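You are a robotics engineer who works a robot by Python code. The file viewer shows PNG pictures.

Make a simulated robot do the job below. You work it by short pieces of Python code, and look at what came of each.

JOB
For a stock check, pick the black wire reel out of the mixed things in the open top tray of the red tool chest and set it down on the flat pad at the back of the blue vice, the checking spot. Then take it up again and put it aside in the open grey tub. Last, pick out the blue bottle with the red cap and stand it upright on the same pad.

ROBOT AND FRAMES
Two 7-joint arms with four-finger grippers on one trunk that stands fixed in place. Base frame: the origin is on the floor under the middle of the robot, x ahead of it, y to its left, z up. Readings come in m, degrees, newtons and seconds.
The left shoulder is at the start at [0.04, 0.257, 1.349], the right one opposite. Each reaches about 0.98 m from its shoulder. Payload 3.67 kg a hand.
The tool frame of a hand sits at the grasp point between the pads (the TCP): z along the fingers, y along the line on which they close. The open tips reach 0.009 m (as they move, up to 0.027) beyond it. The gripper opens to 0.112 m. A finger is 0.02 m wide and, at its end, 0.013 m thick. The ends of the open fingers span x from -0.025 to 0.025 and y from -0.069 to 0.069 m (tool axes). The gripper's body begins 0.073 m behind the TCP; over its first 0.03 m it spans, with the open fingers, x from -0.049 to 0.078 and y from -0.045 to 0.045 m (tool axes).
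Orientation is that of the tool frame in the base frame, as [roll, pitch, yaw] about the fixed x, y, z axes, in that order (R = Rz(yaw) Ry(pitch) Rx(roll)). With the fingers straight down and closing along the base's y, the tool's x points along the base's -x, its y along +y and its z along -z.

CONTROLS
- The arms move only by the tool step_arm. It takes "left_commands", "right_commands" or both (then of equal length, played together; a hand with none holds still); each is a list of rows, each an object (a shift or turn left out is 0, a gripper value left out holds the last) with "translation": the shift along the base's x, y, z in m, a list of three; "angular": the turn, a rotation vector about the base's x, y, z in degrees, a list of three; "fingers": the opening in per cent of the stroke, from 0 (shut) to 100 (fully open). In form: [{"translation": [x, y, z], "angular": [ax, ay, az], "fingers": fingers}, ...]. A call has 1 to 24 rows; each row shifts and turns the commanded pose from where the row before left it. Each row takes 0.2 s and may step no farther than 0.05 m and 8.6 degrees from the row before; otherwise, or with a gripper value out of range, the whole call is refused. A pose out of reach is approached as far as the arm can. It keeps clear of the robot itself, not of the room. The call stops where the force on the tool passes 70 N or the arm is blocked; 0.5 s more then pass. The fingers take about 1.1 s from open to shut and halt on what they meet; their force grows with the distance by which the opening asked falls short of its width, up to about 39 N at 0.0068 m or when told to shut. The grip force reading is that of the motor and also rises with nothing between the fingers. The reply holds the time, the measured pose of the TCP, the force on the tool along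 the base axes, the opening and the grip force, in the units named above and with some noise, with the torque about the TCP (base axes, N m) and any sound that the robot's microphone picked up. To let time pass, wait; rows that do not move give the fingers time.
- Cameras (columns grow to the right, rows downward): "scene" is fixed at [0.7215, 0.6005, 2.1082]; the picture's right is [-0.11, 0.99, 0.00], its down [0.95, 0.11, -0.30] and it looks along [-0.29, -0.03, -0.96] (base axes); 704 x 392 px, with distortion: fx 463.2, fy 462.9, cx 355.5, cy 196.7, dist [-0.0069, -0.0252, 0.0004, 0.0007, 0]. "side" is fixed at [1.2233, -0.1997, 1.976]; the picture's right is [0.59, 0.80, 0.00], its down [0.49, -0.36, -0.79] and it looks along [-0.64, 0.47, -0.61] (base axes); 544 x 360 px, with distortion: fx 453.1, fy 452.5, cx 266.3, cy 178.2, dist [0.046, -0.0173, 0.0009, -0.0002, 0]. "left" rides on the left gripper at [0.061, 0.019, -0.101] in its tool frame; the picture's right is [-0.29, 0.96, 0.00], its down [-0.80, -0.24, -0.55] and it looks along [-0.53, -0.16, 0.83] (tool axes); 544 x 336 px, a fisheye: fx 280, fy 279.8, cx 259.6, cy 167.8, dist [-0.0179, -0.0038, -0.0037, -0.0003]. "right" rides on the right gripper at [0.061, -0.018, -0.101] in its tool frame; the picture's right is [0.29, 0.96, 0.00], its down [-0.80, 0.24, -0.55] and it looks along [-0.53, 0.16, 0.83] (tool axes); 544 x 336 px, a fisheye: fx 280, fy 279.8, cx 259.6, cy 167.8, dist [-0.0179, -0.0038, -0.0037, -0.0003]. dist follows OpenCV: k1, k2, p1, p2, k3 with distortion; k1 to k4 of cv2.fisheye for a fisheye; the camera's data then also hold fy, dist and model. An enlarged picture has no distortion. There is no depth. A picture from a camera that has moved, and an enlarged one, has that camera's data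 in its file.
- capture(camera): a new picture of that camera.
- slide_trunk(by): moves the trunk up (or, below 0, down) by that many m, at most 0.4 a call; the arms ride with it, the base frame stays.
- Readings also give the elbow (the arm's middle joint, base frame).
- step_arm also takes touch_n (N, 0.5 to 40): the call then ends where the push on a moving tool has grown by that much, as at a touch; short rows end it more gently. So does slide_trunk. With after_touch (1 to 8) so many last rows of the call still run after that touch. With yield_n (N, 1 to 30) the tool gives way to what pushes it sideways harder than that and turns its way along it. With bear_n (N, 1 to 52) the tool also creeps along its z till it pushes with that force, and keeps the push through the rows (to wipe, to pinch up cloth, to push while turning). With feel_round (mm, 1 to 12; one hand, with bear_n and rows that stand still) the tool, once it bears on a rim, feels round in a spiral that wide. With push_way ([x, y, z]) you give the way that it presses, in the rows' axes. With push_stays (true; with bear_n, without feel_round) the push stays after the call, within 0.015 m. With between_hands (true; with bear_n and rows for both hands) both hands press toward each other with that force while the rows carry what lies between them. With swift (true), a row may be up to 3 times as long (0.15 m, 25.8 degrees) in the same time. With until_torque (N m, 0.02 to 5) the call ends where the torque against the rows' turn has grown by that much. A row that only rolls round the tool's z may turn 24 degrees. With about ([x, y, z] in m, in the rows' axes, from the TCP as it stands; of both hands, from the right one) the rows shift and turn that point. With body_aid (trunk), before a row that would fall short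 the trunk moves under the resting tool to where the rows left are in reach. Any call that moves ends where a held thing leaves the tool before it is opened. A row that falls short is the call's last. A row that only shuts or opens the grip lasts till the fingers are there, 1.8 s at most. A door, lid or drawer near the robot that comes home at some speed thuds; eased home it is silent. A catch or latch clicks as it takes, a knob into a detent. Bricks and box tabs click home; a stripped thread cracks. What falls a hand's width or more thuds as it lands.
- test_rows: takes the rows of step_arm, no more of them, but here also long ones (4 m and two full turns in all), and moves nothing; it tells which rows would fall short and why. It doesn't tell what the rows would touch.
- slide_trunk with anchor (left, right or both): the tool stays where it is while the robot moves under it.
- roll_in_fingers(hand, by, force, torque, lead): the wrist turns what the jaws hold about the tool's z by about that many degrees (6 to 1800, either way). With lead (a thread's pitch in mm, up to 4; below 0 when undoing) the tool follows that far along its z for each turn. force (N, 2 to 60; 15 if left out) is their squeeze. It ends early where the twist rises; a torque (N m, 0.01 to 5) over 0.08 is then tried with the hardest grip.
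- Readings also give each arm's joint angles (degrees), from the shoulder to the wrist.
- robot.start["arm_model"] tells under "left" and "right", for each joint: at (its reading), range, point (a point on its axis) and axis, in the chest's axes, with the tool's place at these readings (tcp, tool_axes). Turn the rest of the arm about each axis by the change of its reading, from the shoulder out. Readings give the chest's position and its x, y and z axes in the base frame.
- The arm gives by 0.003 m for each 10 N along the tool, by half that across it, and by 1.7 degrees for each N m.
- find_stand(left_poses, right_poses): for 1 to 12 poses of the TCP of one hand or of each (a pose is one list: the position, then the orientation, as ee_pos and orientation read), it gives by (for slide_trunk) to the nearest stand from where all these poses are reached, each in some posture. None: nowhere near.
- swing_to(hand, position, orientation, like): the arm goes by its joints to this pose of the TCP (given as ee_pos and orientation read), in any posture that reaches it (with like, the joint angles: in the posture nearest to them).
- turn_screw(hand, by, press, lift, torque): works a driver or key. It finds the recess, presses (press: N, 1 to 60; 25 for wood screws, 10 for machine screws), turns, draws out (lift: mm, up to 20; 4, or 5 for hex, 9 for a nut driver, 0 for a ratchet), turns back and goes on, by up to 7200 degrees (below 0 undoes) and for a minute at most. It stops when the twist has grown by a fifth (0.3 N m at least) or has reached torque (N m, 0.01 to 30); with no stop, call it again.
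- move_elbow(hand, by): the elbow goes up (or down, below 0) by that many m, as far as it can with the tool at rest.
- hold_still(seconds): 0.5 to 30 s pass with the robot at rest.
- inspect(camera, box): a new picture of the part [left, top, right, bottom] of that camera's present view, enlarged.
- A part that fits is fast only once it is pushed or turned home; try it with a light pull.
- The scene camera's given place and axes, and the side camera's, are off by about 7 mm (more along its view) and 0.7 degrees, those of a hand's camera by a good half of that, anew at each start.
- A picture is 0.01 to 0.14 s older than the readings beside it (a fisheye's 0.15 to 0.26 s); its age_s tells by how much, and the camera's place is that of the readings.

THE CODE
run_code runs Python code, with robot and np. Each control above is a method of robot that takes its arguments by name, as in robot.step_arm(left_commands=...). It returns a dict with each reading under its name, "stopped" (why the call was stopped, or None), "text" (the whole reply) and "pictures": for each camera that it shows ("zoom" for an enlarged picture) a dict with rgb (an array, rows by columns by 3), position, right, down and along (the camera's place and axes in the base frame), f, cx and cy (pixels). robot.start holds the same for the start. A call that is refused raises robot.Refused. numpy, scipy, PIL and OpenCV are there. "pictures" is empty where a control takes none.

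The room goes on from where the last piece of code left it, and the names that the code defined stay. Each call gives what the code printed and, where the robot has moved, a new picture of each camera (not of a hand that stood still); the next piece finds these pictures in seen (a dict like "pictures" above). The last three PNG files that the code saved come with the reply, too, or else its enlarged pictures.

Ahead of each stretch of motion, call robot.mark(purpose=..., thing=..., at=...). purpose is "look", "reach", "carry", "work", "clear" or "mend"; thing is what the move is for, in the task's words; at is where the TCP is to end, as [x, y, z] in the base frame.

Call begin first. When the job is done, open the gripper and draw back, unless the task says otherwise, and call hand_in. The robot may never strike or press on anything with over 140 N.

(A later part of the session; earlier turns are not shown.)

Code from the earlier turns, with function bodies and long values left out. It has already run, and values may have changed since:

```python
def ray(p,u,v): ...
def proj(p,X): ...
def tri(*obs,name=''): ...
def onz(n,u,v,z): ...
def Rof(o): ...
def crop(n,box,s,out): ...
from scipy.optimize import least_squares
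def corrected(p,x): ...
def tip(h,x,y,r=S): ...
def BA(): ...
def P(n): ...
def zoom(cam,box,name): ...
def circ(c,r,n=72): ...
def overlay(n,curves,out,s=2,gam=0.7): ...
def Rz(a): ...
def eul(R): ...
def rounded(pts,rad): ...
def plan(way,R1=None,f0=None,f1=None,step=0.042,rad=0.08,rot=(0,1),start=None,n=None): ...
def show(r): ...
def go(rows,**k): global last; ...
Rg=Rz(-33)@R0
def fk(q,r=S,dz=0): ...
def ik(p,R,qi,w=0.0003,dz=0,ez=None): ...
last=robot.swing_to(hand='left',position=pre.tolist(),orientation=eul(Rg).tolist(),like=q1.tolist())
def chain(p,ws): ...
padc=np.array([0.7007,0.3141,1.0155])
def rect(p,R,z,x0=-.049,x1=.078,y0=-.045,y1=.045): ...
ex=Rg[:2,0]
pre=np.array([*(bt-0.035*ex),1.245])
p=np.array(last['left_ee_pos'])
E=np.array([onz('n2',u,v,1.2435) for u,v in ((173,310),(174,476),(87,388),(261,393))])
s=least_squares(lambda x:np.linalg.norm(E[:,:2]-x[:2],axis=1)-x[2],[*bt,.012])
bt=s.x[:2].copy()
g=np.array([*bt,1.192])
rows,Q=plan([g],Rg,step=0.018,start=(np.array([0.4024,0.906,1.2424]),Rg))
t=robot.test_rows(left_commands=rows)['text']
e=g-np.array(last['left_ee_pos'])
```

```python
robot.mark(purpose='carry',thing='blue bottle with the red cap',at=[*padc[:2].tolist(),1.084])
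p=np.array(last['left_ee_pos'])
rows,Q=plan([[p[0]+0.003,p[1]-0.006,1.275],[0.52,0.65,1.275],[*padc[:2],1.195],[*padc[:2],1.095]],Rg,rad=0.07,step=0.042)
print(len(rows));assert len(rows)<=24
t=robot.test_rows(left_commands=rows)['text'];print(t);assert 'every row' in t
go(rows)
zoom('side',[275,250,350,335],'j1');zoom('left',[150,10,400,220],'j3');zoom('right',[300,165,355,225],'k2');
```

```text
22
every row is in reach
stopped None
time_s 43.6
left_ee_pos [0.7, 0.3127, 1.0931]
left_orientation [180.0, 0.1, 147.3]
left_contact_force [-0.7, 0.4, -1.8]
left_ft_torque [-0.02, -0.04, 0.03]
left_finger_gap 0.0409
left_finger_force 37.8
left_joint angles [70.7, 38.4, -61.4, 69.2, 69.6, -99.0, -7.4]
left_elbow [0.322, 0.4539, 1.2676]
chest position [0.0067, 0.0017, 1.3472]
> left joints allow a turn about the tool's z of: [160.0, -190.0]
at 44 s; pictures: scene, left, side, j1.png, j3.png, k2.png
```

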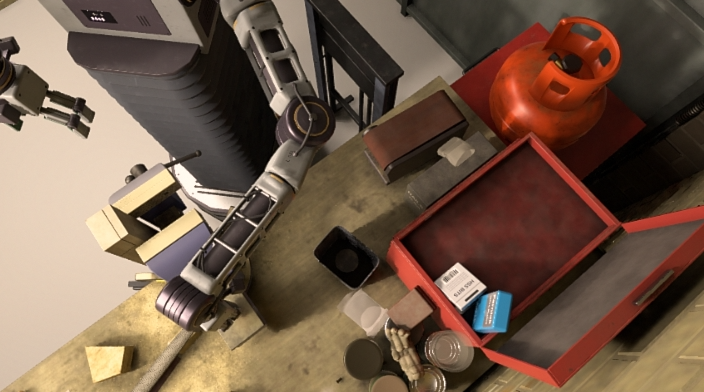

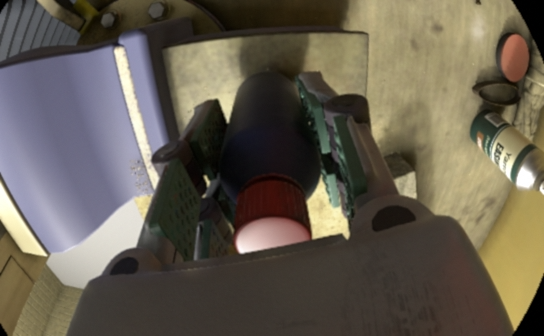

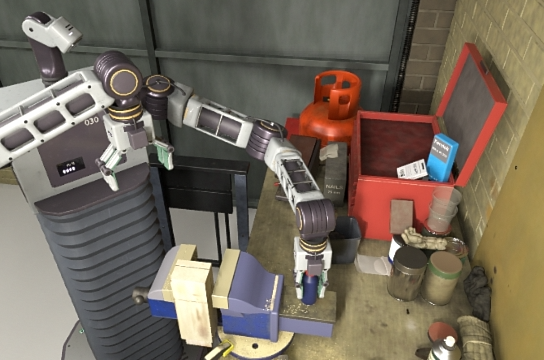

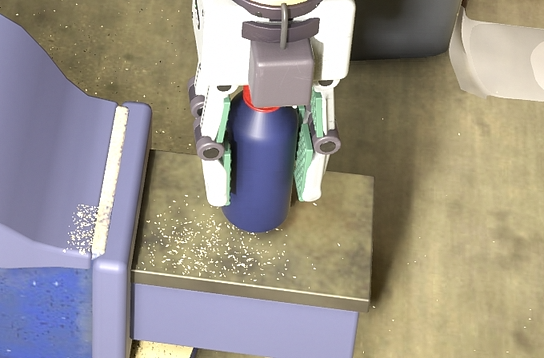

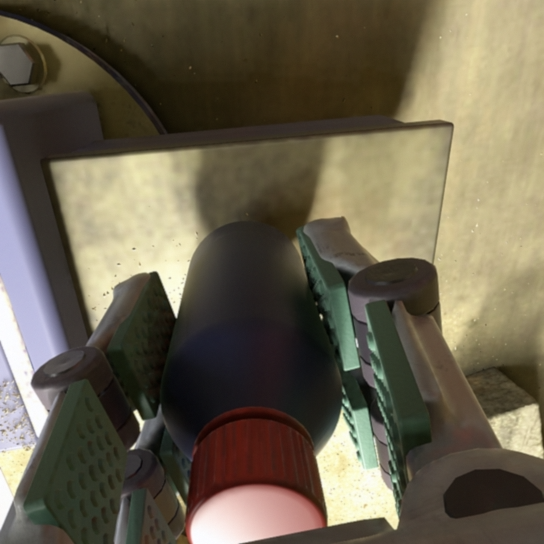

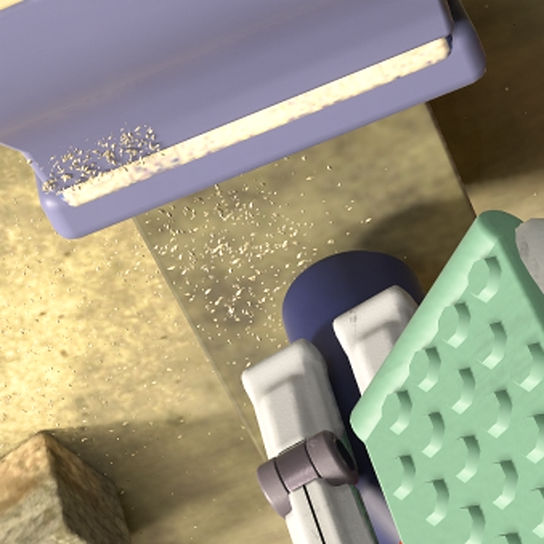

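```python
robot.mark(purpose='carry',thing='blue bottle with the red cap',at=[*padc[:2].tolist(),1.084])
go([{'translation':[0,0,-0.003]}]+[{'translation':[0,0,-0.002]}]*7+[{'translation':[0,0,-0.001]}],touch_n=2.5,after_touch=1)
p=np.array(last['left_ee_pos'])
if last['left_contact_force'][2]>-0.8 and p[2]<1.087:
    end=[0.66,0.335,1.27]
    robot.mark(purpose='clear',thing='blue bottle with the red cap',at=end)
    rows,Q=plan([[*p[:2],1.225],end],rad=0.04,step=0.035)
    go([{'fingers':75}]+rows)
zoom('side',[270,240,355,335],'j1');zoom('scene',[180,240,300,360],'j2');zoom('right',[285,160,365,240],'k2');
```

```text
stopped None
time_s 46.1
left_ee_pos [0.6993, 0.3148, 1.0823]
left_orientation [180.0, 0.1, 147.3]
left_contact_force [-0.4, 1.4, 1.9]
left_ft_torque [-0.01, 0.05, 0.0]
left_finger_gap 0.0409
left_finger_force 37.4
left_joint angles [69.9, 38.4, -61.4, 68.9, 69.3, -98.1, -7.7]
left_elbow [0.3199, 0.4549, 1.262]
chest position [0.0063, 0.0015, 1.3472]
> left joints allow a turn about the tool's z of: [160.0, -190.0]
> a touch in row 8; it went on from row 9
stopped None
time_s 48.8
left_ee_pos [0.6615, 0.3359, 1.2696]
left_orientation [179.7, 0.5, 147.3]
left_contact_force [-0.4, 0.4, -0.4]
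left_ft_torque [-0.01, 0.03, -0.01]
left_finger_gap 0.0839
left_finger_force 0.1
left_joint angles [88.8, 45.5, -67.5, 75.8, 83.1, -110.1, -3.8]
left_elbow [0.3101, 0.4864, 1.3597]
chest position [0.0067, 0.0018, 1.3501]
> left joints allow a turn about the tool's z of: [160.0, -170.0]
at 49 s; pictures: scene, left, side, j1.png, j2.png, k2.png
```

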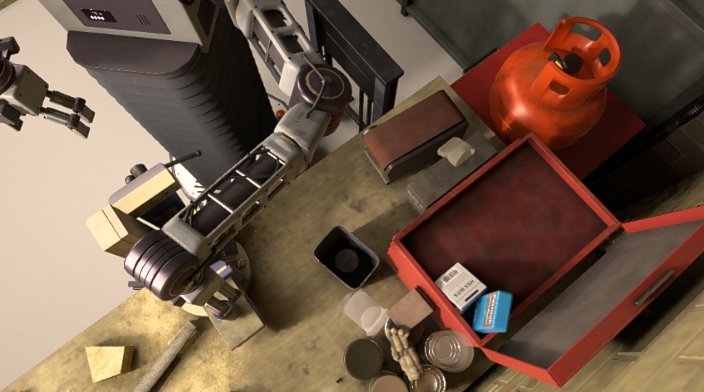

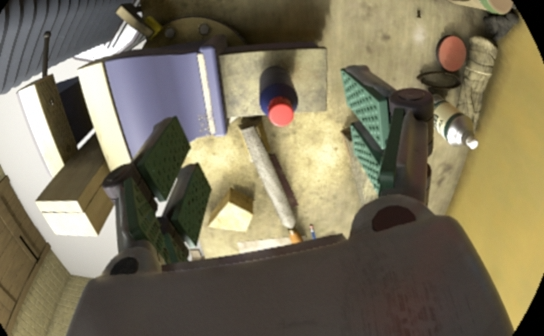

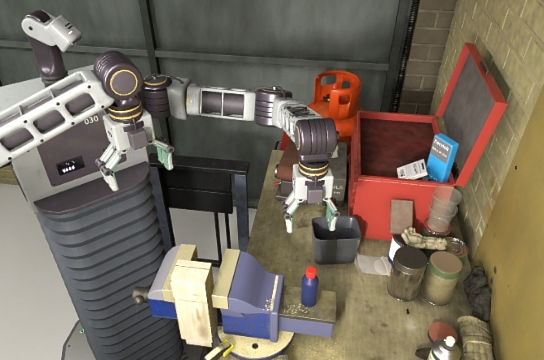

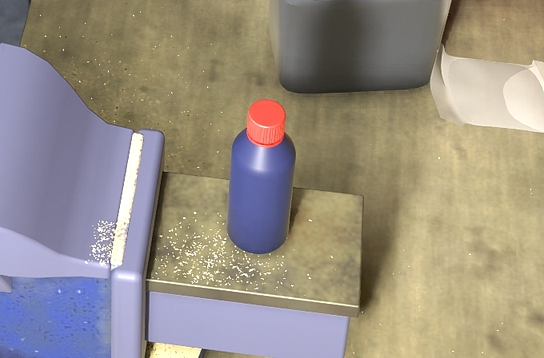

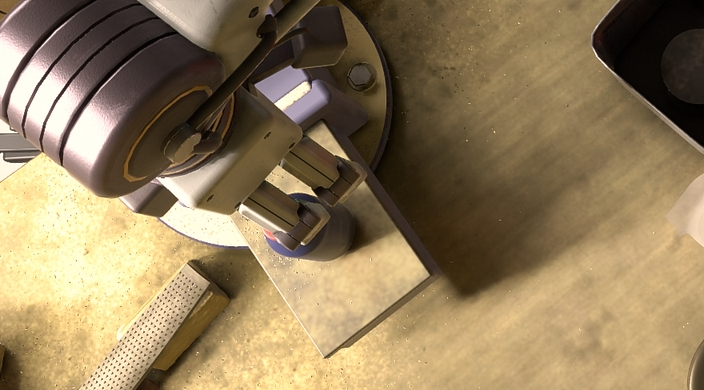

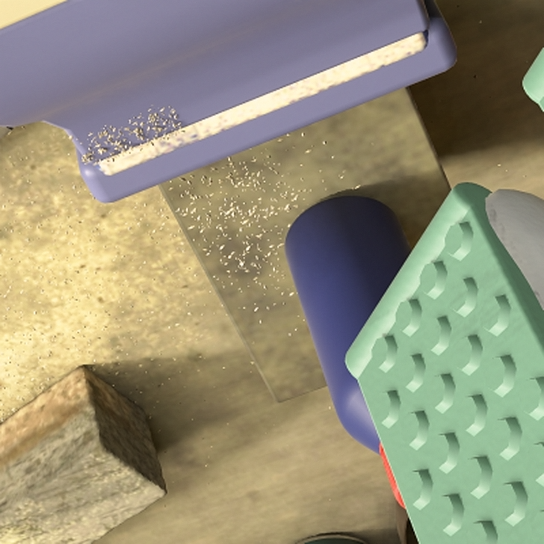

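Request:
hand_in()

```text
Handed in.
```

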